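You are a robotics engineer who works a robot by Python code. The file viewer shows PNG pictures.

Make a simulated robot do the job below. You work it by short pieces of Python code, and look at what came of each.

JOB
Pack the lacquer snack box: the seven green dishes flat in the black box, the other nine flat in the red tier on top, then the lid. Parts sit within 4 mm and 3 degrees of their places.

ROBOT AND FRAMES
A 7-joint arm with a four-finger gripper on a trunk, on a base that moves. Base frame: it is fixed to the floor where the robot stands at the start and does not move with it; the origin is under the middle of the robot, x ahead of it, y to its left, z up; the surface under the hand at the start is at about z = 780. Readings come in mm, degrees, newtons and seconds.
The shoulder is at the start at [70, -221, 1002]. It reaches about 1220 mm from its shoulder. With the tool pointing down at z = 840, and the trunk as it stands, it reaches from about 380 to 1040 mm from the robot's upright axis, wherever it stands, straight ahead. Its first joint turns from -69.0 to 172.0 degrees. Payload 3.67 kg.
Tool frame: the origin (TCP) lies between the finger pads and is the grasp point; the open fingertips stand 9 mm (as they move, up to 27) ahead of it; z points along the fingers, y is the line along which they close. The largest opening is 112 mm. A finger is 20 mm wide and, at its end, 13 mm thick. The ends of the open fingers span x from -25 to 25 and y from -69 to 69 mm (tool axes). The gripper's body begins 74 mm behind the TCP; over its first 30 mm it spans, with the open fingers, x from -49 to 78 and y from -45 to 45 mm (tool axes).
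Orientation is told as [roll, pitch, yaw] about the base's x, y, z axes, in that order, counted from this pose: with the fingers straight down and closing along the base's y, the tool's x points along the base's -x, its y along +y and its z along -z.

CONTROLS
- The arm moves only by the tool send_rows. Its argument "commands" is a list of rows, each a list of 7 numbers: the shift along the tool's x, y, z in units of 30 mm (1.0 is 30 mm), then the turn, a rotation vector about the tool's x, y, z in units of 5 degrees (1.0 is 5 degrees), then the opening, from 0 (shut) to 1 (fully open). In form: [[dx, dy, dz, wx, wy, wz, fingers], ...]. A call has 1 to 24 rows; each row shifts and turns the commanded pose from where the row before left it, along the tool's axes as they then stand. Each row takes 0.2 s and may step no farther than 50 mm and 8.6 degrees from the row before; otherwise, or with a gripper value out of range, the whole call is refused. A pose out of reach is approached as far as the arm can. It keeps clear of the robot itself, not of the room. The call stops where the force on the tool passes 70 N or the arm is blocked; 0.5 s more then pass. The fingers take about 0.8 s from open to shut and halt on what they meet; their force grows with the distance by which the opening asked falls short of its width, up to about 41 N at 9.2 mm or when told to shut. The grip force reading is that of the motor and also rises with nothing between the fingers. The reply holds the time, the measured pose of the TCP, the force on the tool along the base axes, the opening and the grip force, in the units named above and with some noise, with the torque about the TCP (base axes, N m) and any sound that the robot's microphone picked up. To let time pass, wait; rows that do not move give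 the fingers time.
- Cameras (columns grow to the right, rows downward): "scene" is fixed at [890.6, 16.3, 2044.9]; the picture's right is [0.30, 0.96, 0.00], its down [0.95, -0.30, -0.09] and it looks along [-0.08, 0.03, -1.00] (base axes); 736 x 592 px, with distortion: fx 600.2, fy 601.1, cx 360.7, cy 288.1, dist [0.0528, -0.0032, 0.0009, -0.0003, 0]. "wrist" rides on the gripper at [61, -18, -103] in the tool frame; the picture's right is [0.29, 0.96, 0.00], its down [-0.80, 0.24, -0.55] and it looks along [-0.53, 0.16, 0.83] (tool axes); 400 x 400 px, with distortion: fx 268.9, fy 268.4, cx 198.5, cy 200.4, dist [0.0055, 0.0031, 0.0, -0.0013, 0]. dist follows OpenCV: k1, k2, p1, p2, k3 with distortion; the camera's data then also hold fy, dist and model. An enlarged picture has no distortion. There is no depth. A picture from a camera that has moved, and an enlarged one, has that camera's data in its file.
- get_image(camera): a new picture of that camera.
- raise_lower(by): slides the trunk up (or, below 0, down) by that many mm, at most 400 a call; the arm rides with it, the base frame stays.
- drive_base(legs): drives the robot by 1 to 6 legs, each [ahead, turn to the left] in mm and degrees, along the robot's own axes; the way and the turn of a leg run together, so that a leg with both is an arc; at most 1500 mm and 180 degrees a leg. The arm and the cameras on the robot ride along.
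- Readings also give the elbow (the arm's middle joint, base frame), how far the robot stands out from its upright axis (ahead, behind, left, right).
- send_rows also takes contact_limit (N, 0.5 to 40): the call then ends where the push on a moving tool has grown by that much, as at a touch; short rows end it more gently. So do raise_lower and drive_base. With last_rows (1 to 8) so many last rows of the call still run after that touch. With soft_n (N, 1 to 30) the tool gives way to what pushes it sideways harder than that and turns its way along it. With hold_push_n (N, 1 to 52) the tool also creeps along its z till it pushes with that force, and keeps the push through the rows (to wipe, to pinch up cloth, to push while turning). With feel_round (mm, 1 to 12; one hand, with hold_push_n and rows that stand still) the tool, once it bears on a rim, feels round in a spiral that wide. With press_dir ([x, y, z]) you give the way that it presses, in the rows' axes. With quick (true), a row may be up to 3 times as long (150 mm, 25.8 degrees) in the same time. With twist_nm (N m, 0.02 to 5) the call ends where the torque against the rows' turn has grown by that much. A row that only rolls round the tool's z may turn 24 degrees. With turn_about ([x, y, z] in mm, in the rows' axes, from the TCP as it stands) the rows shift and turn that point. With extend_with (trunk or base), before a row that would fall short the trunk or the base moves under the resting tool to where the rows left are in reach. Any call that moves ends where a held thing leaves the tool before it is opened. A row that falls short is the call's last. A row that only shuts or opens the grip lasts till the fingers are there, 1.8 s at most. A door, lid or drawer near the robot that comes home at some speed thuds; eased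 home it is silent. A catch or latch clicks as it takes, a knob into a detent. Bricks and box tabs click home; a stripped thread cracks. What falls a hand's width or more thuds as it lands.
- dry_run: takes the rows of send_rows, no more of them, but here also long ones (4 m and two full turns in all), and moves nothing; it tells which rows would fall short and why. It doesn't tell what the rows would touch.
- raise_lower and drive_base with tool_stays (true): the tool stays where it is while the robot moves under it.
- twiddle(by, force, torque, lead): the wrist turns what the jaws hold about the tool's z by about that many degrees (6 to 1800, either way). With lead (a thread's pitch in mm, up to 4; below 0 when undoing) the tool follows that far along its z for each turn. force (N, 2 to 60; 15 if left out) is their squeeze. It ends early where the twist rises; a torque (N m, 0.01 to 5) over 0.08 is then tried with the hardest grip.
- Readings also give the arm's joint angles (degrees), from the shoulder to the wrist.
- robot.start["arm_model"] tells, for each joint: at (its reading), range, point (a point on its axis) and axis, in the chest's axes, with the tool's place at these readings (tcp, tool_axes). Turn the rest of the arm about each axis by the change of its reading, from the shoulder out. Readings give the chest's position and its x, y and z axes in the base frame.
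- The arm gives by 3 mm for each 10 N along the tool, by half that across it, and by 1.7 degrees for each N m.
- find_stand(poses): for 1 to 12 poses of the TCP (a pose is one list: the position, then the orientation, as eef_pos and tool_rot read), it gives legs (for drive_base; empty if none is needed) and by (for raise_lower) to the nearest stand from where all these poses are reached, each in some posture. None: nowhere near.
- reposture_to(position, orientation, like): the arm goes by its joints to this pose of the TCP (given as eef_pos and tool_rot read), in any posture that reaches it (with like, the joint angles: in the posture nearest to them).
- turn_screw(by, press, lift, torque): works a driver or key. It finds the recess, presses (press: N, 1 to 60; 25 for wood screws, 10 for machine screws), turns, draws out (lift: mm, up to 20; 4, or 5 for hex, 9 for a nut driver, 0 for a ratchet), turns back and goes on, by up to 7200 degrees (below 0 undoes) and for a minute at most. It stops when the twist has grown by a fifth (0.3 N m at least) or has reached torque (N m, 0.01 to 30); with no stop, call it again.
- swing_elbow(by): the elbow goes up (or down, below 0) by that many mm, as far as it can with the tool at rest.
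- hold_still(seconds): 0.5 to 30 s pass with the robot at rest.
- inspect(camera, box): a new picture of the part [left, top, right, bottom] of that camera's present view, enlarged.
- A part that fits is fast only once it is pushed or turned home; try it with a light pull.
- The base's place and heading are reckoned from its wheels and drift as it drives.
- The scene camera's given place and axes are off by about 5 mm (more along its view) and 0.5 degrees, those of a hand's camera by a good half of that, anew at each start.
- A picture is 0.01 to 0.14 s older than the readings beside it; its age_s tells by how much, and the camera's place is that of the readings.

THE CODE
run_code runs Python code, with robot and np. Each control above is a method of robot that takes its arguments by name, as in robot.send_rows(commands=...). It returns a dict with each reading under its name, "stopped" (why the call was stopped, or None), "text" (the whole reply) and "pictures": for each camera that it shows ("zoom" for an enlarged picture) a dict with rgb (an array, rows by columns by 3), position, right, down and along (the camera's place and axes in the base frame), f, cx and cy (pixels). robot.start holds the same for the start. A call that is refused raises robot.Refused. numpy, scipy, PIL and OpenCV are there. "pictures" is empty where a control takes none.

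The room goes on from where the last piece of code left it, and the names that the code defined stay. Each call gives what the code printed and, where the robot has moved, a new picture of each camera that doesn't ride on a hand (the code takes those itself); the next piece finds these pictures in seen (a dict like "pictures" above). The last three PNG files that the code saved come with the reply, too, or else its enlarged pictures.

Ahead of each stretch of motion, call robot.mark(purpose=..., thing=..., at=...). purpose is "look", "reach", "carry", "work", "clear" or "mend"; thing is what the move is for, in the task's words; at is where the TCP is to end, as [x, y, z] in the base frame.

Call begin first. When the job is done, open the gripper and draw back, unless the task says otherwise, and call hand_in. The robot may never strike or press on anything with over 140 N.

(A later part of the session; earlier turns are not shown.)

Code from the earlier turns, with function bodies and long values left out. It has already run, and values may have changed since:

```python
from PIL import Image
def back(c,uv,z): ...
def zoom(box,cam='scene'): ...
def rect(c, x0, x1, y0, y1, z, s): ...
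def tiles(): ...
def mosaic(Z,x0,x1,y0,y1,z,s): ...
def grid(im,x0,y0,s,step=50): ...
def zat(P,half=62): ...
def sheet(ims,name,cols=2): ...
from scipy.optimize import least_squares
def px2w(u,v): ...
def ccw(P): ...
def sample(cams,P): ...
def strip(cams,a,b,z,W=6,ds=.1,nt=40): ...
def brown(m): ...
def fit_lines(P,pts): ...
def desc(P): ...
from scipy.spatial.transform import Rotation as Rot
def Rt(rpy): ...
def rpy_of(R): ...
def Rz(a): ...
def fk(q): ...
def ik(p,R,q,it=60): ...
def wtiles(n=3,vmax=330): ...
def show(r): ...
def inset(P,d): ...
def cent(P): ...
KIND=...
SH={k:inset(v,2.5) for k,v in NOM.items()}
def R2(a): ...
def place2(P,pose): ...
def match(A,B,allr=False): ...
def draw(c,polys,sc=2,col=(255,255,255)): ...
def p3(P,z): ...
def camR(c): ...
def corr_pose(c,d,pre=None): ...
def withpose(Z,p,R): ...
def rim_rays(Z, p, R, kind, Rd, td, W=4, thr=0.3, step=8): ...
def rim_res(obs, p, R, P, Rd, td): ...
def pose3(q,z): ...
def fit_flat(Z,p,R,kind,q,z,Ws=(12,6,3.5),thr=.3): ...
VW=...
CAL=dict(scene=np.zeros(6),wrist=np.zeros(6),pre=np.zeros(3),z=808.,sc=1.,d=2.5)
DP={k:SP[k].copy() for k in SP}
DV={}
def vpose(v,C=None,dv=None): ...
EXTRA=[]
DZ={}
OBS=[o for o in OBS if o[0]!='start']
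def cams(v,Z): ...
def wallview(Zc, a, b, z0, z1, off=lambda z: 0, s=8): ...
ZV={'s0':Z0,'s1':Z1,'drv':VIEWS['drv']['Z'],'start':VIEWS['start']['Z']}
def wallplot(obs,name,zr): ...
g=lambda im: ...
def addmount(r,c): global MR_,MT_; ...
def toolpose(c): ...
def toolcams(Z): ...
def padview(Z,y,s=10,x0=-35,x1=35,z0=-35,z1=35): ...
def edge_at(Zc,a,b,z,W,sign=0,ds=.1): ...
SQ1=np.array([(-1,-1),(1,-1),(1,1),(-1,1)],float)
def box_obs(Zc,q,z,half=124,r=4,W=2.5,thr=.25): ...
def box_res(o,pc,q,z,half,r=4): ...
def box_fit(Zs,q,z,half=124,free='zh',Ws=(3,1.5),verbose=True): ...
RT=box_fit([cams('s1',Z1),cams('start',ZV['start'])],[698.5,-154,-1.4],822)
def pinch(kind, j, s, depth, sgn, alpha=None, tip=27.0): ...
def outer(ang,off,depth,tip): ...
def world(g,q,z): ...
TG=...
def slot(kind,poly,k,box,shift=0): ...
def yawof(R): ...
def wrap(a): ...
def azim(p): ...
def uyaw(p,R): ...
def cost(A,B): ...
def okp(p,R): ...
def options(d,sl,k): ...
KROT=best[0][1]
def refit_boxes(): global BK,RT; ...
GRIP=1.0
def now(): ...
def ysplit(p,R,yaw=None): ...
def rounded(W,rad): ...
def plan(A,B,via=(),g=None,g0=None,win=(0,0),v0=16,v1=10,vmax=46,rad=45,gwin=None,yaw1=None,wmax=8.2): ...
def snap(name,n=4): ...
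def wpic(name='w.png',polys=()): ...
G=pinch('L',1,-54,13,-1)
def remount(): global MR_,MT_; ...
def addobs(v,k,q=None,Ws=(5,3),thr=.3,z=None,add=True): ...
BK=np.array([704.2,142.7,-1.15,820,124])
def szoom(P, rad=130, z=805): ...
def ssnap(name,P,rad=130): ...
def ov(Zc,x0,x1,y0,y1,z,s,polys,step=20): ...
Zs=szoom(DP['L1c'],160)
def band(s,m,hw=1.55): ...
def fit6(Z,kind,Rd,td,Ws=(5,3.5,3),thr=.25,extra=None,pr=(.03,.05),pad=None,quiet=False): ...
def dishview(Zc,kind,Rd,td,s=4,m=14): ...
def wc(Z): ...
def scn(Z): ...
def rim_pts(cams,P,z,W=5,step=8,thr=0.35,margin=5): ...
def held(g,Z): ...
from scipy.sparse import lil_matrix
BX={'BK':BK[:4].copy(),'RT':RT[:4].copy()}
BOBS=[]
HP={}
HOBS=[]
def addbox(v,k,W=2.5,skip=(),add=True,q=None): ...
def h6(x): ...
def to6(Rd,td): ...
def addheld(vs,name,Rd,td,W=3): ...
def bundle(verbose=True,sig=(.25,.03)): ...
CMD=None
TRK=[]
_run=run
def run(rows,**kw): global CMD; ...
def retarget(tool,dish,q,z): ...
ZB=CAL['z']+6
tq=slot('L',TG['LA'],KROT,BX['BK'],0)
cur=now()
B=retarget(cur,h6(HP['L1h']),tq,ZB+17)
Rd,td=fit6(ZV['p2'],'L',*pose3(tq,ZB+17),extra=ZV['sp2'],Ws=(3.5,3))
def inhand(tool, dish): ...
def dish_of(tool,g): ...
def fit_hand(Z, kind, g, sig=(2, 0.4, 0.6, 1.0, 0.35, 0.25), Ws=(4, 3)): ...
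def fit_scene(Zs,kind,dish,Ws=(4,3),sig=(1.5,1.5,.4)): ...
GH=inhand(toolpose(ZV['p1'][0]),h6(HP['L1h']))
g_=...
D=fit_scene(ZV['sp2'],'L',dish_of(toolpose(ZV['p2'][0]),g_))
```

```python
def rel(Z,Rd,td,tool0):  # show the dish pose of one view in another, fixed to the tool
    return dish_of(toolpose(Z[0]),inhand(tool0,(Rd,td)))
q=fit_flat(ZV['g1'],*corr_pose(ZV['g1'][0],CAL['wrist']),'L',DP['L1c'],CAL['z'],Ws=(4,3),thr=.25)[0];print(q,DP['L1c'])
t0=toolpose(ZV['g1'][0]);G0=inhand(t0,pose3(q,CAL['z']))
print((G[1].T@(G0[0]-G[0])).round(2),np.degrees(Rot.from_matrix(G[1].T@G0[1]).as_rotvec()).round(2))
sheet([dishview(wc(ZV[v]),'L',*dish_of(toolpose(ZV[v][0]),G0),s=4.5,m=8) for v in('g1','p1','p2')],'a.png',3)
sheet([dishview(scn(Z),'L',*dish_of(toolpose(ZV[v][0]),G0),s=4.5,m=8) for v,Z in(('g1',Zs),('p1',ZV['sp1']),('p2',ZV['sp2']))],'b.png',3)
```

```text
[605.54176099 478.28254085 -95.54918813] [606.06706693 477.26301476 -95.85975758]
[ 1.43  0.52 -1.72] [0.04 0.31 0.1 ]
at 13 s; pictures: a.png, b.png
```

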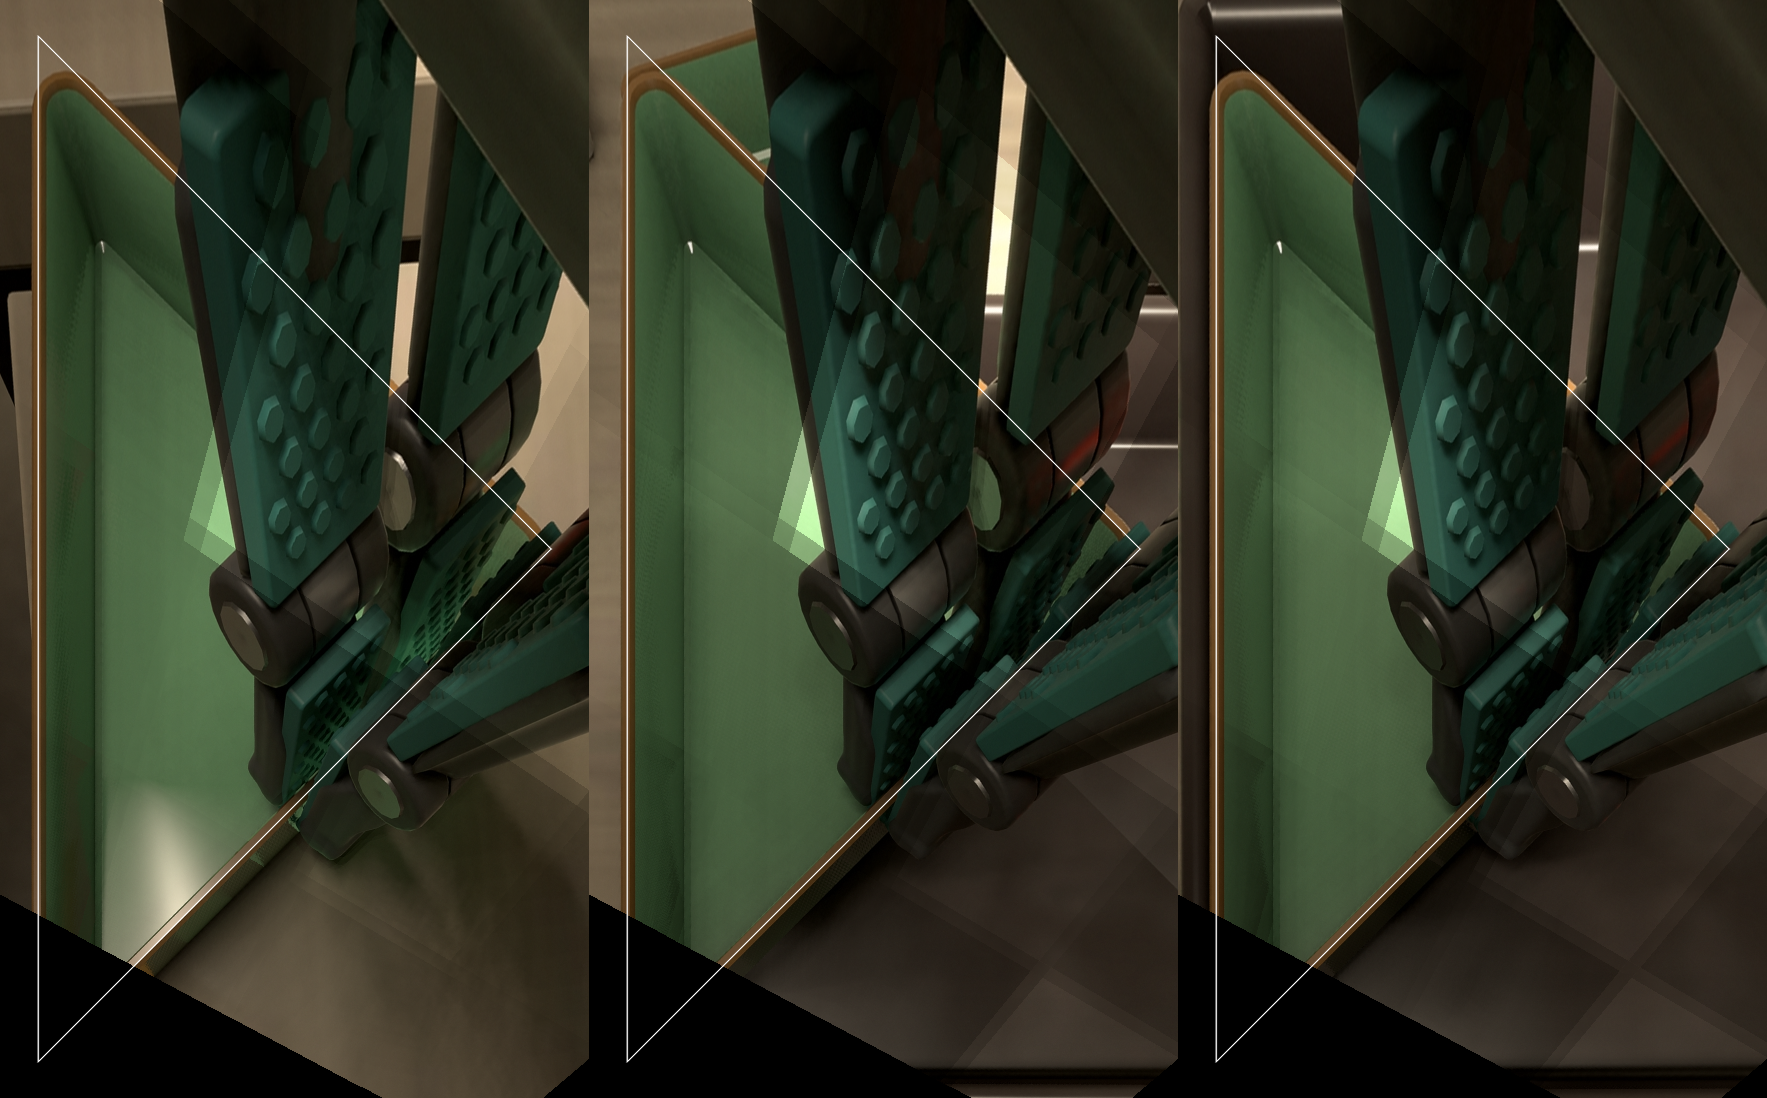

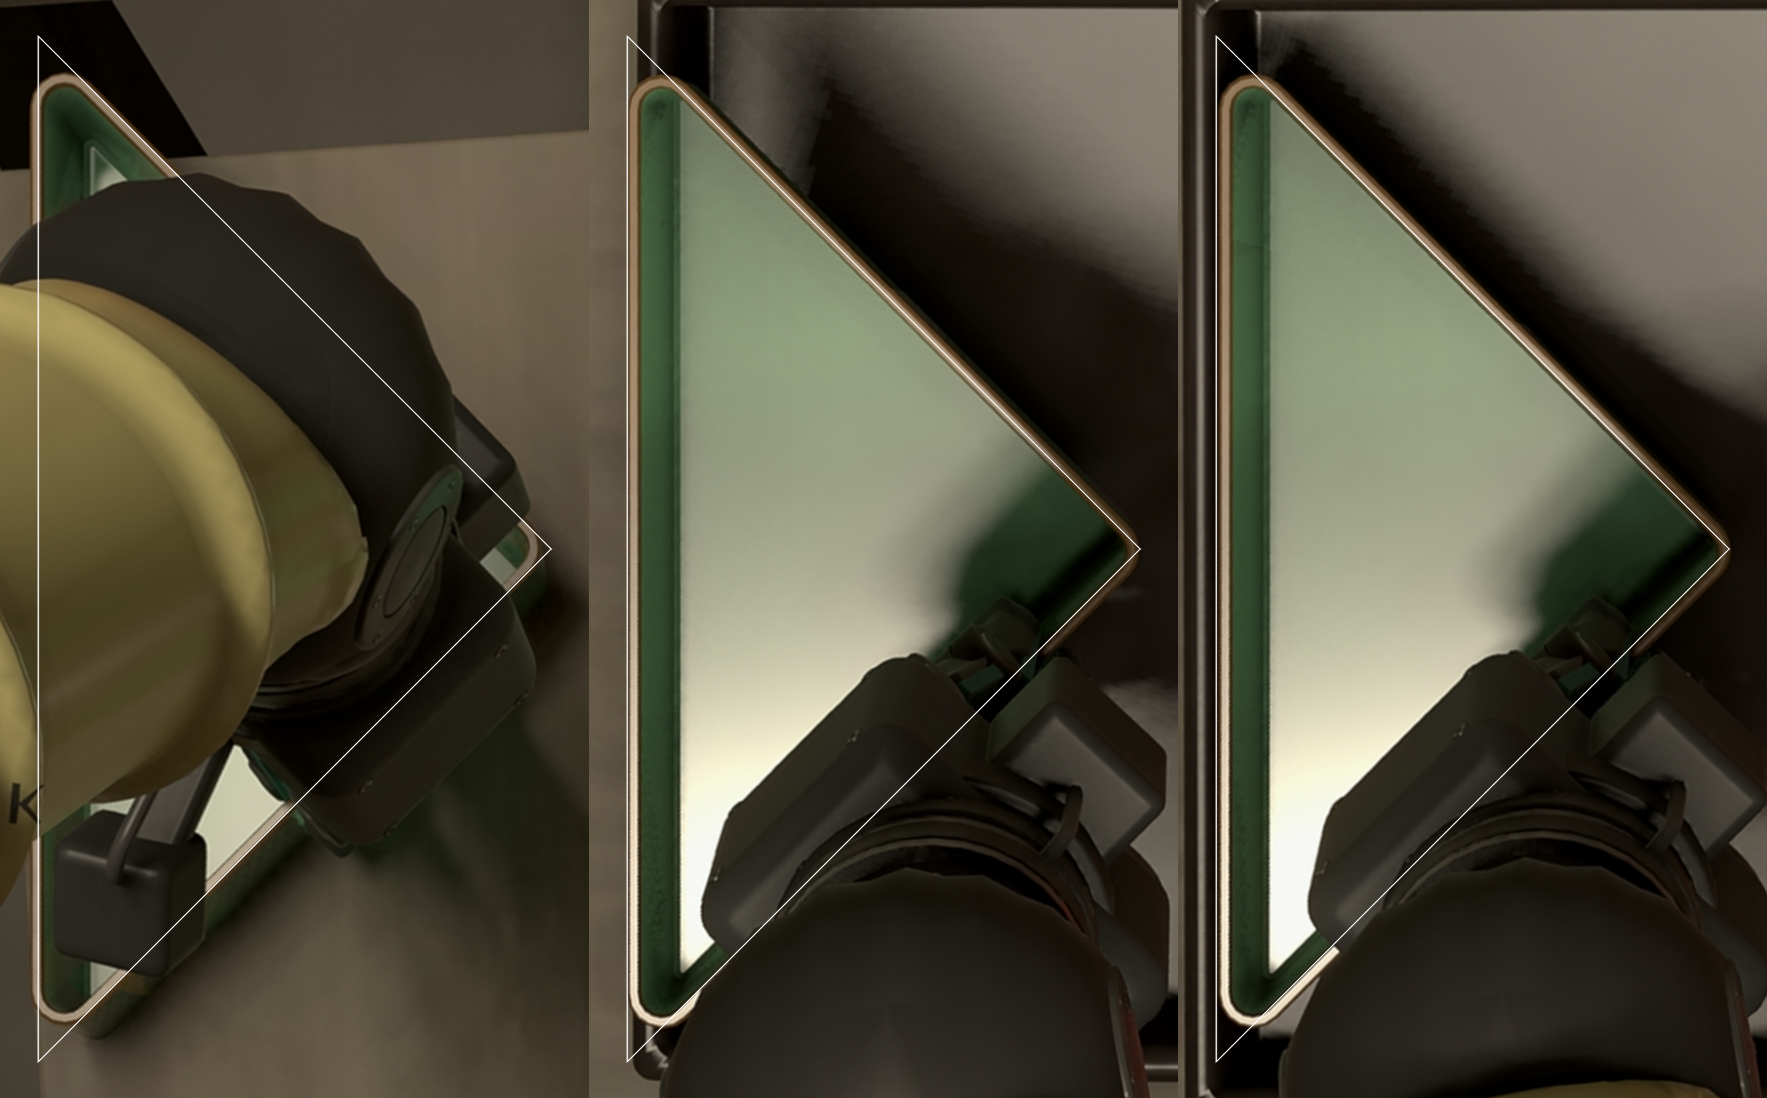

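```python
HP={};HOBS=[]
ZV['sg1']=Zs;VW['sg1']=dict(cam='scene',c=Zs[0])
DP['L1d']=q.copy()
def carried(k,vg,vn,C=None,vp=None,dq=None):
    C=C or CAL;pg,Rg=vp[vg] if vp else vpose(vg);pn,Rn=vp[vn] if vp else vpose(vn)
    Rd,td=pose3(DP[k] if dq is None else dq,C['z']+DZ.get(k,0));D=Rn@Rg.T
    return D@Rd,pn+D@(td-pg)
def addheld(vs,k,vg,vn):
    D=fit_scene(ZV[vs],KIND[k[:2]],carried(k,vg,vn));o=rim_rays(ZV[vs],*vpose(vs),KIND[k[:2]],*D,W=3,thr=.2)
    if len(o)>3:HOBS.append((vs,k,o,vg,vn))
def bundle(verbose=True,sig=(.3,.04)):
    keys=sorted({o[1] for o in OBS});used={o[0] for o in OBS+BOBS+HOBS}|{v for o in HOBS for v in o[3:]};wv=[v for v in VW if VW[v]['cam']=='wrist' and v in used]
    blocks=[('C',n,np.atleast_1d(CAL[n])) for n in('scene','wrist','pre','z')]+[('D',k,DP[k]) for k in keys]+[('B',k,BX[k]) for k in BX]+[('V',v,DV.get(v,np.zeros(6))) for v in wv]
    idx={};o=0
    for t,k,x in blocks: idx[t,k]=np.arange(o,o+len(x));o+=len(x)
    x0=np.concatenate([b[2] for b in blocks]).astype(float)
    def un(x):
        C={n:x[idx['C',n]] for n in('scene','wrist','pre')};C['z']=x[idx['C','z']][0];C['sc']=1;C['d']=2.5;return C
    def vdep(v): return list(idx['C',VW[v]['cam']])+(list(idx['V',v]) if ('V',v) in idx else [])+(list(idx['C','pre']) if VW[v].get('pre') else [])
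    def parts(x):
        C=un(x);vp={v:vpose(v,C,x[idx['V',v]] if ('V',v) in idx else None) for v in used}
        rs=[rim_res(o,*vp[v],SH[KIND[k[:2]]],*pose3(x[idx['D',k]],C['z']+DZ.get(k,0))) for v,k,o in OBS]
        for v,k,o in BOBS:
            q=x[idx['B',k]];p,R=vp[v];rs.append(box_res(np.c_[o[:,:2],o[:,2:]@R.T],p,q[:3],q[3],124)*.6)
        rs+=[rim_res(o,*vp[v],SH[KIND[k[:2]]],*carried(k,vg,vn,C,vp,x[idx['D',k]])) for v,k,o,vg,vn in HOBS]
        return C,rs
    def f(x):
        C,rs=parts(x);r=np.concatenate(rs)/.15;r=np.sign(r)*np.sqrt(2*np.log1p(r*r/2))*.5
        pri=[C['scene']/[8,8,8,.5,.5,.5],C['wrist']/[3,3,3,.3,.3,.3],C['pre']/[4,4,.8],EXTRA[0](C)]
        return np.r_[r,np.concatenate(pri),np.concatenate([x[idx['V',v]]/([sig[0]]*3+[sig[1]]*3) for v in wv]),1e-3*(x-x0)]
    n=len(f(x0));S=lil_matrix((n,len(x0)),dtype=int);o=0
    for t,L in(('D',OBS),('B',BOBS),('D',HOBS)):
        for v,k,ob,*rest in L:
            S[o:o+len(ob),sorted(set(vdep(v)+list(idx[t,k])+list(idx['C','z'])+[i for w in rest for i in vdep(w)]))]=1;o+=len(ob)
    S[o:o+18,:15]=1;o+=18
    for v in wv: S[o:o+6,list(idx['V',v])]=1;o+=6
    S[o+np.arange(len(x0)),np.arange(len(x0))]=1
    from scipy.optimize._numdiff import approx_derivative,group_columns
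    S=S.tocsr();grp=group_columns(S)
    s=least_squares(f,x0,jac=lambda x:approx_derivative(f,x,method='2-point',abs_step=1e-5,sparsity=(S,grp)).toarray(),x_scale='jac',max_nfev=40)
    x=s.x;CAL.update(un(x))
    for (t,k),i in idx.items():
        if t!='C':{'D':DP,'B':BX,'V':DV}[t][k]=x[i].copy()
    sd=np.sqrt(np.diag(np.linalg.inv(s.jac.T@s.jac)))
    print({k:np.round(CAL[k],2).tolist() for k in('scene','wrist','pre','z')},'cam in tool',(MT_+MR_@CAL['wrist'][:3]).round(2),{k:v.round(2).tolist() for k,v in BX.items()})
    if verbose:
        print('sd',sd[:16].round(2),sd[idx['B','BK']].round(2))
        print({v:DV[v].round(2).tolist() for v in wv})
        print([(o[0],o[1],round(float(np.percentile(np.abs(r),75)),2)) for o,r in zip(OBS+BOBS+HOBS,parts(x)[1]) if o[0] not in('s0','s1') or o[1] in BX])
np.set_printoptions(suppress=True,linewidth=200)
DV.pop('p1',None)
for v in('g1','p1','p2'):
    D=dish_of(toolpose(ZV[v][0]),G0);o=rim_rays(ZV[v],*corr_pose(ZV[v][0],CAL['wrist']),'L',*D,W=4,thr=.2,step=5);print(np.bincount(o[:,0].astype(int)))
    OBS.append(('g1','L1d',o[(o[:,0]!=0)|(np.arange(len(o))%3==0)]))
addobs('sg1','L1d',thr=.2)
addheld('sp1','L1d','g1','p1');addheld('sp2','L1d','g1','p2')
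addbox('p2','BK')
bundle()
print(to6(*carried('L1d','g1','p2')).round(2),slot('L',TG['LA'],KROT,BX['BK'],0))
```

```text
[34  6  7]
[31  9  1]
[29 10  4]
sg1 L1d [604.98 478.27 -95.56] d [-0.56 -0.01 -0.01] n [6 0 1] e 0.02
  scene shift [-0.5  -1.24 -0.04] [(0, 21, -0.01), (1, 2, -0.28), (2, 17, -0.01)]
  scene shift [-0.51 -1.82 -0.09] [(0, 10, 0.0), (2, 14, 0.0)]
p2 BK [(2, 13, [0.66, 0.71, 0.75])]
{'scene': [-14.39, 5.63, 3.08, -0.1, 0.09, 0.67], 'wrist': [-1.97, -1.86, -1.42, 0.22, -0.1, 0.07], 'pre': [0.42, 3.2, -1.03], 'z': 804.09} cam in tool [  61.52  -21.24 -103.39] {'BK': [704.53, 140.86, -1.48, 819.27], 'RT': [697.81, -154.62, -1.82, 821.81]}
sd [1.1  1.38 0.96 0.06 0.04 0.11 0.3  0.54 0.75 0.04 0.07 0.09 1.11 0.87 0.06 0.91] [0.38 0.35 0.12 0.95]
{'drv': [0.11, 0.03, -0.12, 0.0, -0.04, 0.01], 'start': [0.0, 0.02, -0.34, 0.01, 0.05, -0.01], 'a1': [0.48, -0.22, 0.34, 0.01, -0.03, -0.02], 'a2': [-0.25, 0.26, -0.1, -0.0, 0.01, 0.01], 'g1': [-0.25, -0.03, 0.05, 0.01, 0.01, 0.01], 'p1': [-0.2, 0.06, -0.01, 0.01, 0.01, 0.01], 'p2': [0.11, -0.1, 0.17, 0.0, -0.01, -0.01]}
[('drv', 'L1', 0.09), ('drv', 'L2', 0.08), ('drv', 'SQ', 0.08), ('drv', 'W3', 0.1), ('drv', 'S1', 0.05), ('start', 'W1', 0.06), ('start', 'B2', 0.09), ('start', 'PA', 0.16), ('start', 'W2', 0.05), ('a1', 'L1b', 0.08), ('s2', 'L1b', 0.05), ('a1', 'L2', 0.05), ('s3', 'L1c', 0.31), ('a2', 'L1c', 0.09), ('g1', 'L1d', 0.13), ('g1', 'L1d', 0.05), ('g1', 'L1d', 0.09), ('sg1', 'L1d', 0.1), ('s0', 'BK', 0.09), ('drv', 'BK', 0.08), ('s1', 'RT', 0.15), ('start', 'RT', 1.56), ('sp1', 'BK', 0.14), ('p1', 'BK', 0.75), ('p2', 'BK', 0.12), ('sp1', 'L1d', 0.09), ('sp2', 'L1d', 0.49)]
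[706.98 222.36 821.36   0.38  -0.02 178.29] [706.59544086 220.83778894 178.51727981]
at 13 s; pictures: none, as the robot has not moved
```

```python
D=fit_scene(ZV['sp2'],'L',carried('L1d','g1','p2'));tq=slot('L',TG['LA'],KROT,BX['BK'],0);print(to6(*D).round(2),tq)
ZB=CAL['z']+6
cur=now();B=retarget(cur,D,tq,ZB+1.5);print((B[0]-cur[0]).round(2))
rows=plan(cur,B,v0=5,v1=3)
dn=B[1].T@[0,0,-.8]/30
rows+=[[*dn,0,0,0,0]]*5
r=run(rows,contact_limit=3);print(r['text'])
snap('p3');ssnap('sp3',BX['BK'],175)
D=fit_scene(ZV['sp3'],'L',carried('L1d','g1','p3'));print(to6(*D).round(2),tq)
addbox('sp3','BK',skip=(0,),add=False)
sheet([dishview(wc(ZV['p3']),'L',*D),dishview(scn(ZV['sp3']),'L',*D)],'a.png')
```

```text
scene shift [-0.48 -0.47 -0.03] [(0, 9, 0.01), (2, 14, -0.01)]
[706.5  221.88 821.36   0.38  -0.02 178.27] [706.59544086 220.83778894 178.51727981]
[ 0.26 -1.13 -9.52]
{'stopped': "stopped in row 5: the force on the tool changed by as much as was asked; the commanded pose now lies on the row's line, as far along as the tool got", 'time': 14.1, 'eef_pos': [665.0, 182.8, 827.0], 'tool_rot': [9.0, 0.4, -46.3], 'force': [-0.8, 0.1, -1.6], 'torque': [-0.04, 0.06, -0.01], 'width': 3.7, 'grip_force': 37.9, 'joint angles': [158.6, -3.9, -6.3, 136.1, 28.2, -15.9, 54.7]}
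  tool [666.05 182.51 827.76] [  8.86   0.2  -46.3 ]
time: 14.1
eef_pos: [665.0, 182.8, 827.0]
tool_rot: [9.0, 0.4, -46.3]
force: [-0.8, 0.1, -1.6]
torque: [-0.04, 0.06, -0.01]
width: 3.7
grip_force: 37.9
joint angles: [158.6, -3.9, -6.3, 136.1, 28.2, -15.9, 54.7]
elbow: [433.6, 67.5, 1471.1]
joints allow a turn about the tool's z of: [60.0, -320.0]
trunk travel left (down, up): [-450.0, 390.0]
robot x, y, heading: [88.1, 32.4, 39.4]
stands out: [579.0, 280.0, 300.0, 315.0]
chest position: [86.6, 30.5, 1001.5]
chest axes: [[0.7757, 0.6311, -0.0002], [-0.6311, 0.7757, 0.0004], [0.0004, -0.0001, 1.0]]
stopped in row 5: the force on the tool changed by as much as was asked; the commanded pose now lies on the row's line, as far along as the tool got
  scene shift [-0.75  1.36  0.02] [(0, 16, -0.01), (1, 1, 0.04), (2, 6, 0.01)]
[707.38 220.87 812.24   0.03  -0.21 178.72] [706.59544086 220.83778894 178.51727981]
sp3 BK [(1, 15, [-0.0, 0.02, 0.03]), (2, 15, [0.03, 0.04, 0.05]), (3, 8, [0.11, 0.11, 0.12])]
at 14 s; pictures: scene, a.png
```

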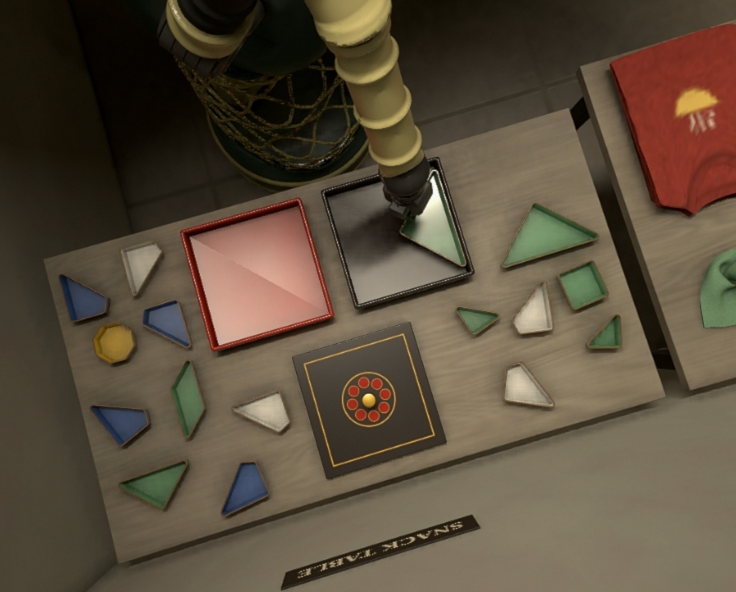

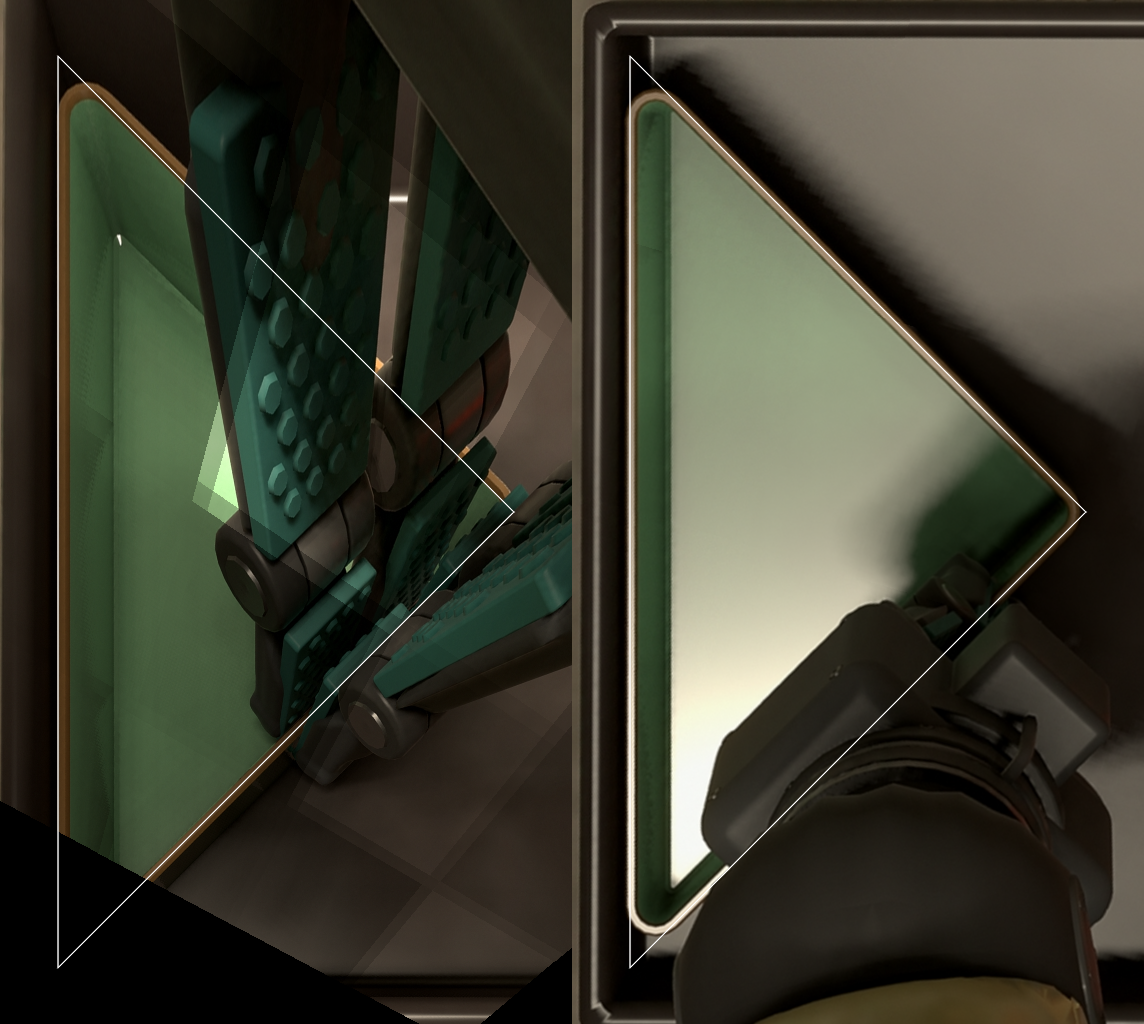

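```python
def meas(r):
    a=toolpose(r['c']);b=(np.array(r['eef_pos']),Rt(r['tool_rot']))
    return (a[0]+b[0])/2,Rot.from_matrix([a[1],b[1]]).mean().as_matrix()
EST=meas(r);PV=[.25,.006]
def run(rows,**kw):
    global EST,PV
    p,R=EST;p0,R0_=p,R
    for r_ in rows:
        p=p+R@np.array(r_[:3])*30;R=R@Rot.from_rotvec(np.radians(np.array(r_[3:6])*5)).as_matrix()
    r=_run(rows,**kw);m=meas(r);d=np.linalg.norm(p-p0);ang=np.degrees(Rot.from_matrix(R@R0_.T).magnitude())
    e=m[0]-p;er=np.degrees(Rot.from_matrix(m[1]@R.T).as_rotvec())
    Pp=PV[0]+(.25+.002*d+.004*ang)**2;Pr=PV[1]+(.04+.0002*d+.001*ang)**2
    K=np.full(3,Pp/(Pp+.25));Kr=Pr/(Pr+.006)
    if r['stopped']: K[2]=1
    if np.abs(e[:2]).max()>3.5:K[:]=1
    EST=(p+K*e,Rot.from_rotvec(np.radians(Kr*er)).as_matrix()@R);PV=[Pp*(1-K[0]),Pr*(1-Kr)]
    print('  innov',e.round(2),er.round(2),'EST',EST[0].round(2),rpy_of(EST[1]).round(2),[k for k in r['text'].split('\n') if 'sound' in k or 'heard' in k])
    return r
def snap(name,n=4):
    # wrist tiles, posed by the filtered tool pose
    Z=withpose(wtiles(n),EST[0]+EST[1]@MT_,EST[1]@MR_);ZV[name]=Z;VW[name]=dict(cam='wrist',c=Z[0]);return Z
def wpic(name='w.png',polys=()):
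    c=robot.get_image(camera='wrist')['pictures']['wrist'];c=withpose([c],EST[0]+EST[1]@MT_,EST[1]@MR_)
    Image.fromarray(draw(wc(c)[0],polys)).save(name)
def allpolys(keys): return [p3(place2(SH[KIND[k[:2]]],DP[k]),CAL['z']+DZ.get(k,0)) for k in keys]
bundle(sig=(.7,.08))
bundle.__defaults__=(True,(.6,.07))
def still(g,n=1): return [[0,0,0,0,0,0,g]]*n
G=pinch('L',2,54,13,-1)
A=world(G,DP['L2'],CAL['z']);pre=(A[0]-A[1][:,2]*32,A[1])
robot.mark(purpose='clear',thing='large green triangle dish',at=(EST[0]-EST[1][:,2]*45).round().tolist())
r=run(still(14/112))
robot.mark(purpose='reach',thing='second large green triangle dish',at=A[0].round().tolist())
r=run(plan(EST,pre,via=[EST[0]-EST[1][:,2]*75,pre[0]-A[1][:,2]*45],win=(35,15),v0=12))
snap('a3');ssnap('s4',BX['BK'],175)
DZ['L1p']=6.5;addobs('s4','L1p',tq,thr=.2,add=False);print(slot('L',TG['LA'],KROT,BX['BK'],0));addbox('s4','BK',skip=(0,),add=False)
addobs('a3','L2',add=False)
wpic('w.png',allpolys(['L2','W3','SQ','S1','L1p']))
```

```text
{'scene': [-13.94, 5.92, 3.11, -0.11, 0.1, 0.55], 'wrist': [-1.91, -1.76, -1.34, 0.21, -0.03, -0.01], 'pre': [1.67, 2.61, -1.0], 'z': 804.04} cam in tool [  61.42  -21.14 -103.38] {'BK': [705.0, 141.23, -1.36, 819.15], 'RT': [698.94, -154.26, -1.71, 821.83]}
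sd [1.4  1.5  1.03 0.06 0.04 0.16 0.41 0.63 0.8  0.06 0.1  0.14 1.69 1.36 0.1  0.98] [0.59 0.54 0.17 1.02]
{'drv': [0.31, 0.17, -0.25, -0.01, -0.07, 0.02], 'start': [0.05, 0.08, -0.43, 0.02, 0.07, -0.02], 'a1': [0.64, -0.27, 0.3, 0.0, -0.03, 0.01], 'a2': [-0.39, 0.49, -0.31, -0.02, -0.0, 0.02], 'g1': [-0.37, -0.11, -0.14, 0.02, 0.02, 0.02], 'p1': [-0.15, 0.16, -0.09, 0.02, 0.0, 0.01], 'p2': [-0.09, -0.41, 0.95, 0.01, -0.02, -0.05]}
[('drv', 'L1', 0.07), ('drv', 'L2', 0.08), ('drv', 'SQ', 0.08), ('drv', 'W3', 0.09), ('drv', 'S1', 0.05), ('start', 'W1', 0.08), ('start', 'B2', 0.07), ('start', 'PA', 0.15), ('start', 'W2', 0.05), ('a1', 'L1b', 0.08), ('s2', 'L1b', 0.04), ('a1', 'L2', 0.03), ('s3', 'L1c', 0.17), ('a2', 'L1c', 0.08), ('g1', 'L1d', 0.13), ('g1', 'L1d', 0.06), ('g1', 'L1d', 0.08), ('sg1', 'L1d', 0.07), ('s0', 'BK', 0.08), ('drv', 'BK', 0.08), ('s1', 'RT', 0.14), ('start', 'RT', 1.62), ('sp1', 'BK', 0.15), ('p1', 'BK', 0.71), ('p2', 'BK', 0.1), ('sp1', 'L1d', 0.08), ('sp2', 'L1d', 0.11)]
{'stopped': None, 'time': 14.7, 'eef_pos': [664.4, 183.8, 827.8], 'tool_rot': [9.0, 0.4, -46.3], 'force': [-0.6, -0.9, 0.3], 'torque': [0.01, 0.02, 0.01], 'width': 14.1, 'grip_force': 0.0, 'joint angles': [158.6, -3.9, -6.2, 136.1, 28.3, -15.9, 54.8]}
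  tool [665.77 183.24 827.47] [  8.86   0.2  -46.28]
  innov [-0.44  0.87  0.25] [ 0.   -0.    0.01] EST [665.28 183.14 827.52] [  8.93   0.3  -46.29] []
{'stopped': None, 'time': 17.2, 'eef_pos': [761.1, 391.4, 848.1], 'tool_rot': [8.7, 0.2, -45.8], 'force': [0.2, 0.2, 0.4], 'torque': [0.02, 0.01, -0.01], 'width': 14.1, 'grip_force': 0.1, 'joint angles': [146.9, -12.5, -2.1, 107.2, 22.2, -32.5, 73.0]}
  tool [759.91 392.86 848.2 ] [  8.71   0.26 -45.91]
  innov [-0.72  1.88 -1.36] [ 0.17  0.16 -0.21] EST [760.71 391.61 848.53] [  8.7    0.15 -45.78] []
s4 L1p [707.27 221.25 178.93] d [0. 0. 0.] n [ 9 10  2] e 0.04
[706.89644828 221.2065588  178.63870339]
s4 BK [(1, 15, [-0.03, 0.01, 0.02]), (2, 15, [0.01, 0.01, 0.03]), (3, 15, [0.1, 0.11, 0.12])]
a3 L2 [805.28 432.65  89.49] d [ 0.36 -0.21  0.13] n [ 1 12  4] e 0.03
at 17 s; pictures: scene, w.png
```

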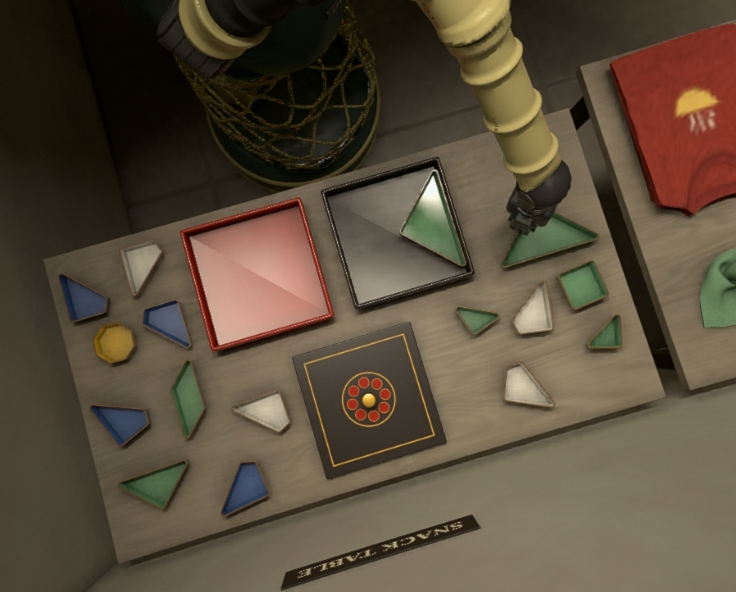

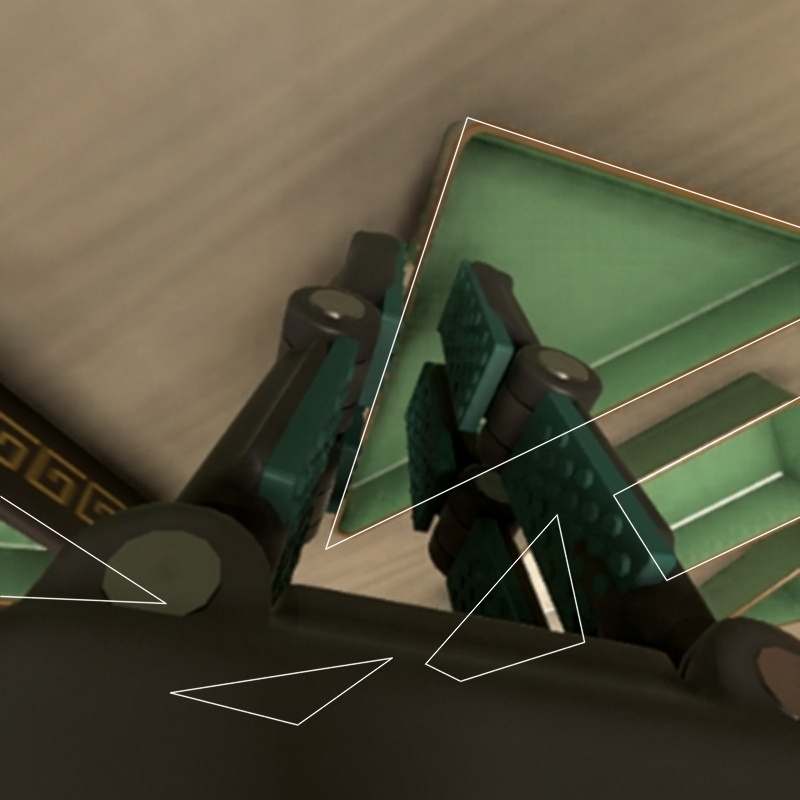

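```python
addobs('a3','L2');addobs('a3','SQ')
def grasp(k,G,name,q=None,g=0):
    A=world(G,DP[k] if q is None else q,CAL['z'])
    r=run(plan(EST,A,via=[A[0]-A[1][:,2]*18],win=(0,10),v0=14,v1=6,rad=10)+still(GRIP)+still(g,2))
    snap(name);return r
def gfit(k,v):
    kk=k+'g';q=addobs(v,kk,DP[k].copy(),Ws=(4,3),thr=.25);print('   moved by',(q-DP[k]).round(2))
    Gm=inhand(toolpose(ZV[v][0]),pose3(q,CAL['z']));print('   grip vs plan',(G[1].T@(Gm[0]-G[0])).round(2),np.degrees(Rot.from_matrix(G[1].T@Gm[1]).as_rotvec()).round(2))
    return Gm
r=grasp('L2',G,'g2');Gm=gfit('L2','g2')
ssnap('sg2',DP['L2'],140);addobs('sg2','L2g',thr=.2)
D=dish_of(EST,Gm);sheet([dishview(wc(ZV['g2']),'L',*D),dishview(scn(ZV['sg2']),'L',*D)],'a.png')
```

```text
a3 L2 [805.28 432.65  89.49] d [ 0.36 -0.21  0.13] n [ 1 12  4] e 0.03
a3 SQ [924.84 472.93  95.26] d [0.64 0.06 0.22] n [6 0 8] e 0.09
{'stopped': None, 'time': 19.0, 'eef_pos': [763.5, 394.3, 818.7], 'tool_rot': [8.6, -0.1, -45.5], 'force': [0.2, -0.5, -0.4], 'torque': [-0.07, 0.07, 0.0], 'width': 3.1, 'grip_force': 37.7, 'joint angles': [144.1, -12.5, -2.0, 106.8, 22.3, -29.9, 72.4]}
  tool [763.85 396.05 818.3 ] [  8.7   -0.21 -45.4 ]
  innov [-1.02  1.54  0.62] [-0.15 -0.07  0.2 ] EST [764.16 394.44 818.21] [  8.67  -0.08 -45.55] []
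g2 L2g [805.28 432.63  89.74] d [0. 0. 0.] n [2 8 6] e 0.04
   moved by [ 0.37 -0.23  0.39]
   grip vs plan [ 1.76  0.14 -0.31] [ 0.03 -0.12  0.27]
sg2 L2g [804.3  433.29  89.88] d [-0.99  0.66  0.14] n [24 12  8] e 0.04
at 19 s; pictures: scene, a.png
```

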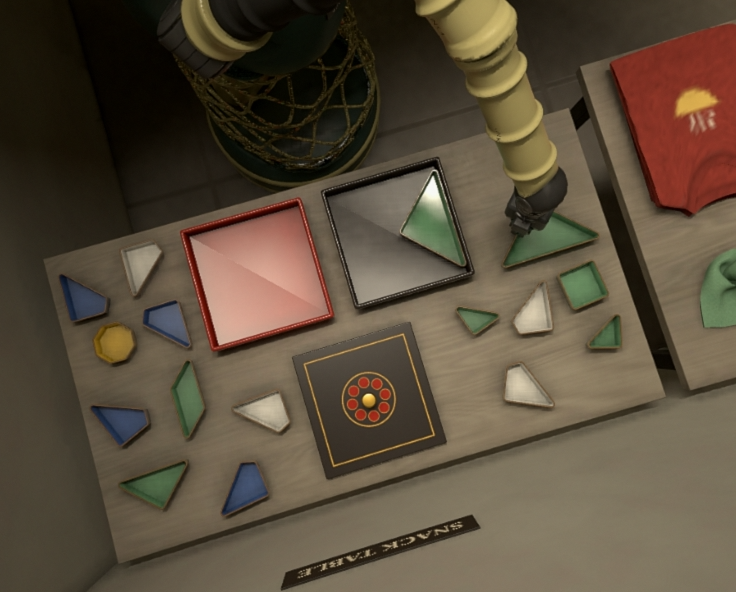

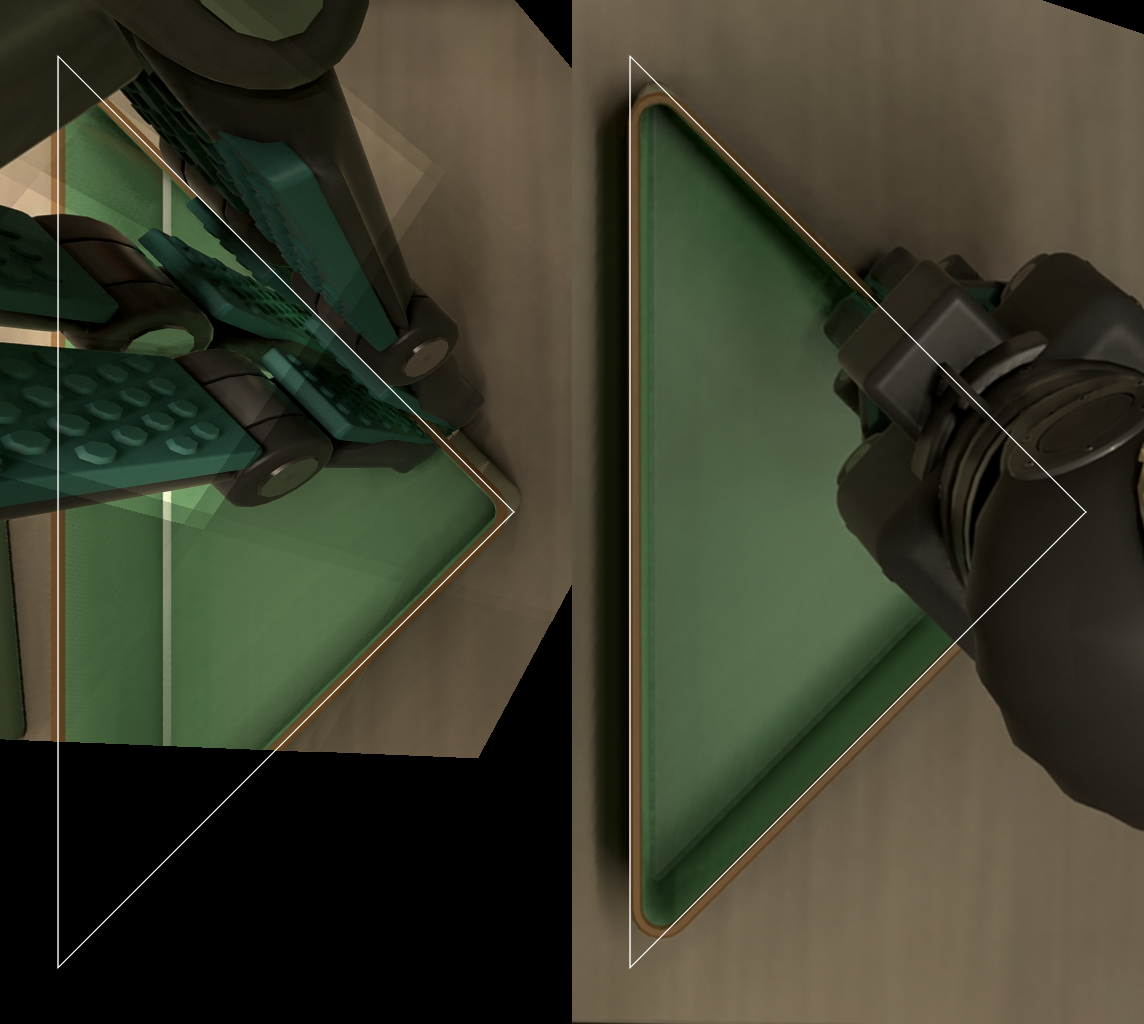

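```python
remount()
DZB=6.8
def carry(k,Gm,tq,zr,name,thing,h=32,top=75,boxk='BK',yaw1=None):
    B=world(Gm,tq,zr);pre=(B[0]+[0,0,h],B[1]);zt=B[0][2]+top
    robot.mark(purpose='carry',thing=thing,at=B[0].round().tolist())
    r=run(plan(EST,pre,via=[np.r_[EST[0][:2],zt],np.r_[B[0][:2],zt]],win=(40,top-h-5),v0=12,v1=8,rad=45,yaw1=yaw1),)
    snap(name);ssnap('s'+name,BX[boxk],175)
    D0=dish_of(EST,Gm);g2=fit_hand(ZV[name],KIND[k[:2]],Gm,sig=(.5,.3,.5,.5,.3,.2),Ws=(3,))
    D=fit_scene(ZV['s'+name],KIND[k[:2]],D0);print('  dish',to6(*D).round(2),'target',np.round(tq,2),round(zr,2))
    addbox('s'+name,boxk,skip=(0,),add=False)
    sheet([dishview(wc(ZV[name]),KIND[k[:2]],*D0),dishview(scn(ZV['s'+name]),KIND[k[:2]],*D)],'a.png')
    return D
tq=slot('L',TG['LB'],KROT,BX['BK'],0)
D=carry('L2',Gm,tq,CAL['z']+DZB,'p4','second large green triangle dish')
```

```text
mount [  60.23  -18.3  -103.11] [1.1  0.92 0.84] 10
{'stopped': None, 'time': 21.8, 'eef_pos': [744.3, 100.8, 858.7], 'tool_rot': [8.7, 0.1, -46.3], 'force': [0.5, -0.5, -1.7], 'torque': [-0.06, 0.06, 0.04], 'width': 3.1, 'grip_force': 37.6, 'joint angles': [161.0, 4.6, -17.3, 131.6, 13.0, -21.4, 55.9]}
  tool [743.57 100.77 859.28] [  8.67   0.05 -46.29]
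  innov [ 0.82 -1.15  1.99] [0.12 0.1  0.36] EST [743.75 101.05 858.54] [  8.68   0.03 -46.41] []
  in hand [ 0.2   0.18 -0.41 -0.19 -0.16  0.06] [(0, 5, -0.06), (1, 8, -0.04), (2, 9, 0.02)]
  scene shift [1.02 0.61 0.05] [(0, 17, 0.01), (1, 22, -0.01), (2, 7, 0.06)]
  dish [786.45 139.25 844.38   0.08   0.07  88.93] target [784.97 139.33  88.64] 810.84
sp4 BK [(1, 15, [-1.05, -0.79, -0.43]), (2, 15, [0.02, 0.03, 0.04]), (3, 9, [0.1, 0.11, 0.12])]
at 22 s; pictures: scene, a.png
```

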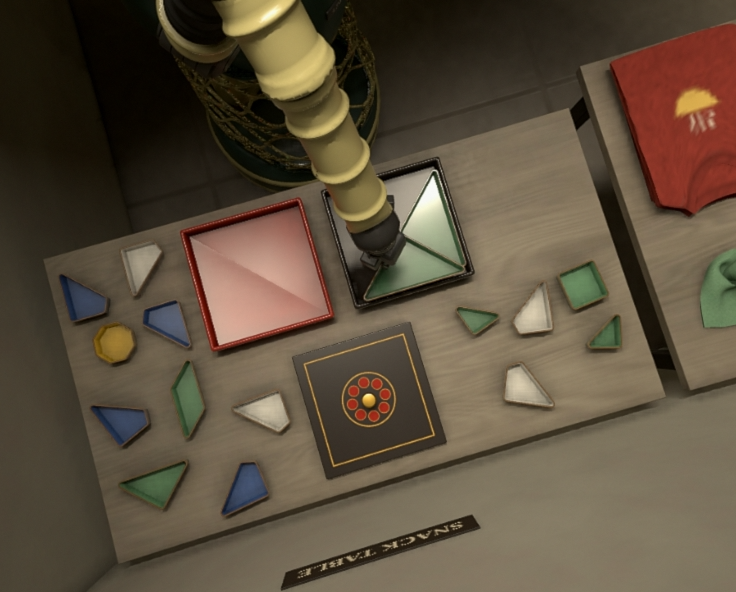

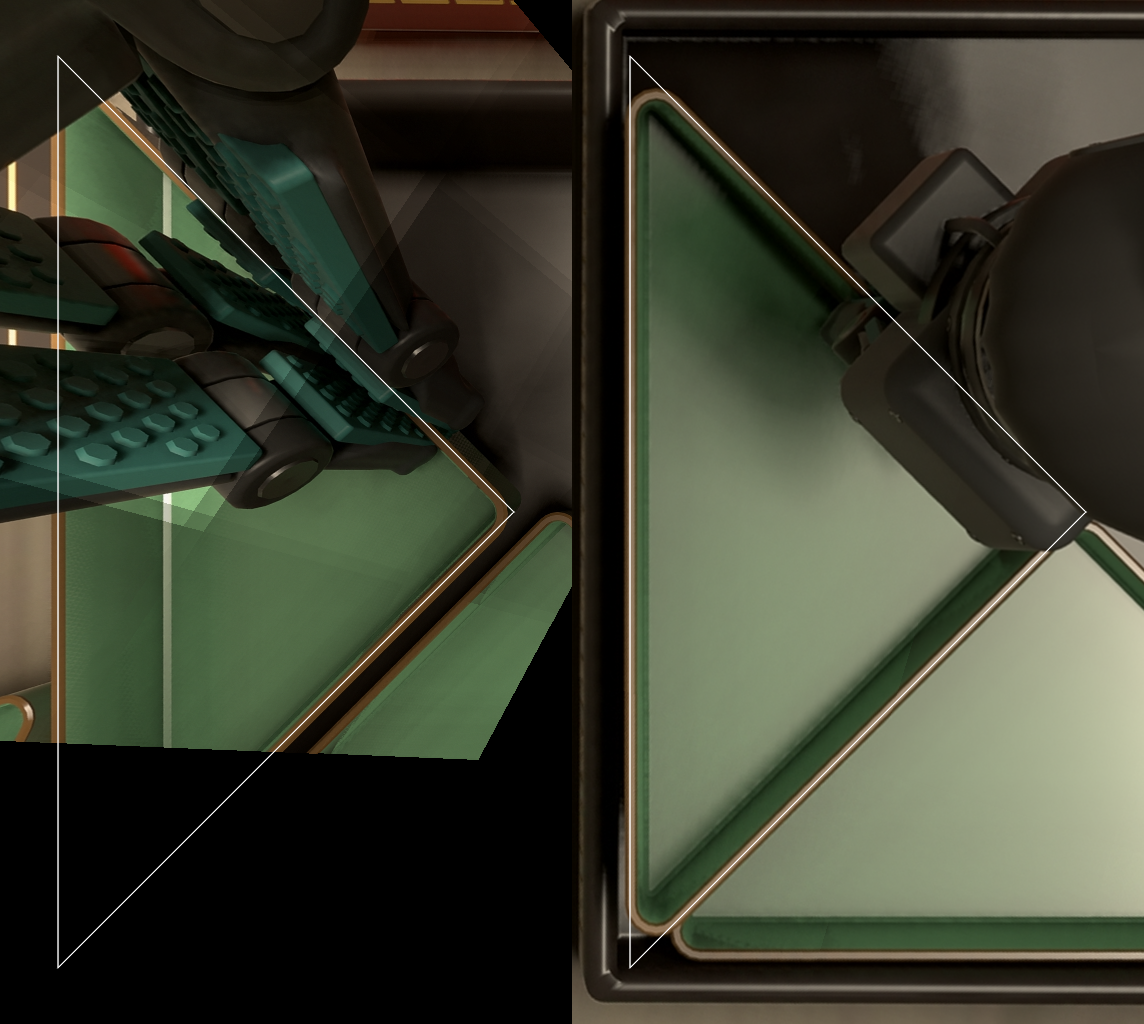

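```python
def lower(k,D,tq,zr,name,above=1.2,extra=5,boxk='BK',limit=3):
    cur=EST;B=retarget(cur,D,tq,zr+above);g=inhand(cur,D);hh=cur[0][2]-B[0][2]
    rows=plan(cur,B,via=[B[0]+[0,0,hh*.65]],win=(0,hh*.6),v0=8,v1=3,vmax=9,rad=6)
    rows+=[[*(B[1].T@[0,0,-.8]/30),0,0,0,GRIP]]*extra
    r=run(rows,contact_limit=limit);print('  rows',len(rows),'of them slow',extra)
    snap(name);ssnap('s'+name,BX[boxk],175)
    D=fit_scene(ZV['s'+name],KIND[k[:2]],dish_of(EST,g));print('  dish',to6(*D).round(2),'target',np.round(tq,2),round(zr,2))
    addbox('s'+name,boxk,skip=(0,),add=False)
    sheet([dishview(wc(ZV[name]),KIND[k[:2]],*D),dishview(scn(ZV['s'+name]),KIND[k[:2]],*D)],'a.png')
    return D
HOBS_=len(HOBS);addheld('sp4','L2g','g2','p4')
D=lower('L2',D,tq,CAL['z']+DZB,'p5')
```

```text
scene shift [1.01 0.17 0.03] [(0, 17, 0.01), (1, 22, -0.03), (2, 7, 0.04)]
{'stopped': "stopped in row 7: the force on the tool changed by as much as was asked; the commanded pose now lies on the row's line, as far along as the tool got", 'time': 24.0, 'eef_pos': [743.0, 101.6, 825.6], 'tool_rot': [8.7, -0.4, -46.8], 'force': [-0.3, -0.3, -1.4], 'torque': [-0.04, 0.04, 0.03], 'width': 3.1, 'grip_force': 37.6, 'joint angles': [157.6, 5.8, -16.5, 132.3, 13.7, -16.9, 55.7]}
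  tool [743.01 101.32 825.29] [  8.64  -0.26 -46.84]
  innov [0.94 0.09 3.24] [-0.18 -0.17 -0.12] EST [742.58 101.42 825.44] [  8.67  -0.21 -46.76] []
  rows 10 of them slow 5
  scene shift [-0.29 -0.29 -0.16] [(0, 32, -0.01), (2, 4, -0.01)]
  dish [785.26 139.01 811.28  -0.1   -0.09  88.41] target [784.97 139.33  88.64] 810.84
sp5 BK [(1, 15, [-1.05, -0.92, -0.7]), (2, 15, [0.02, 0.03, 0.04]), (3, 9, [0.1, 0.11, 0.12])]
at 24 s; pictures: scene, a.png
```

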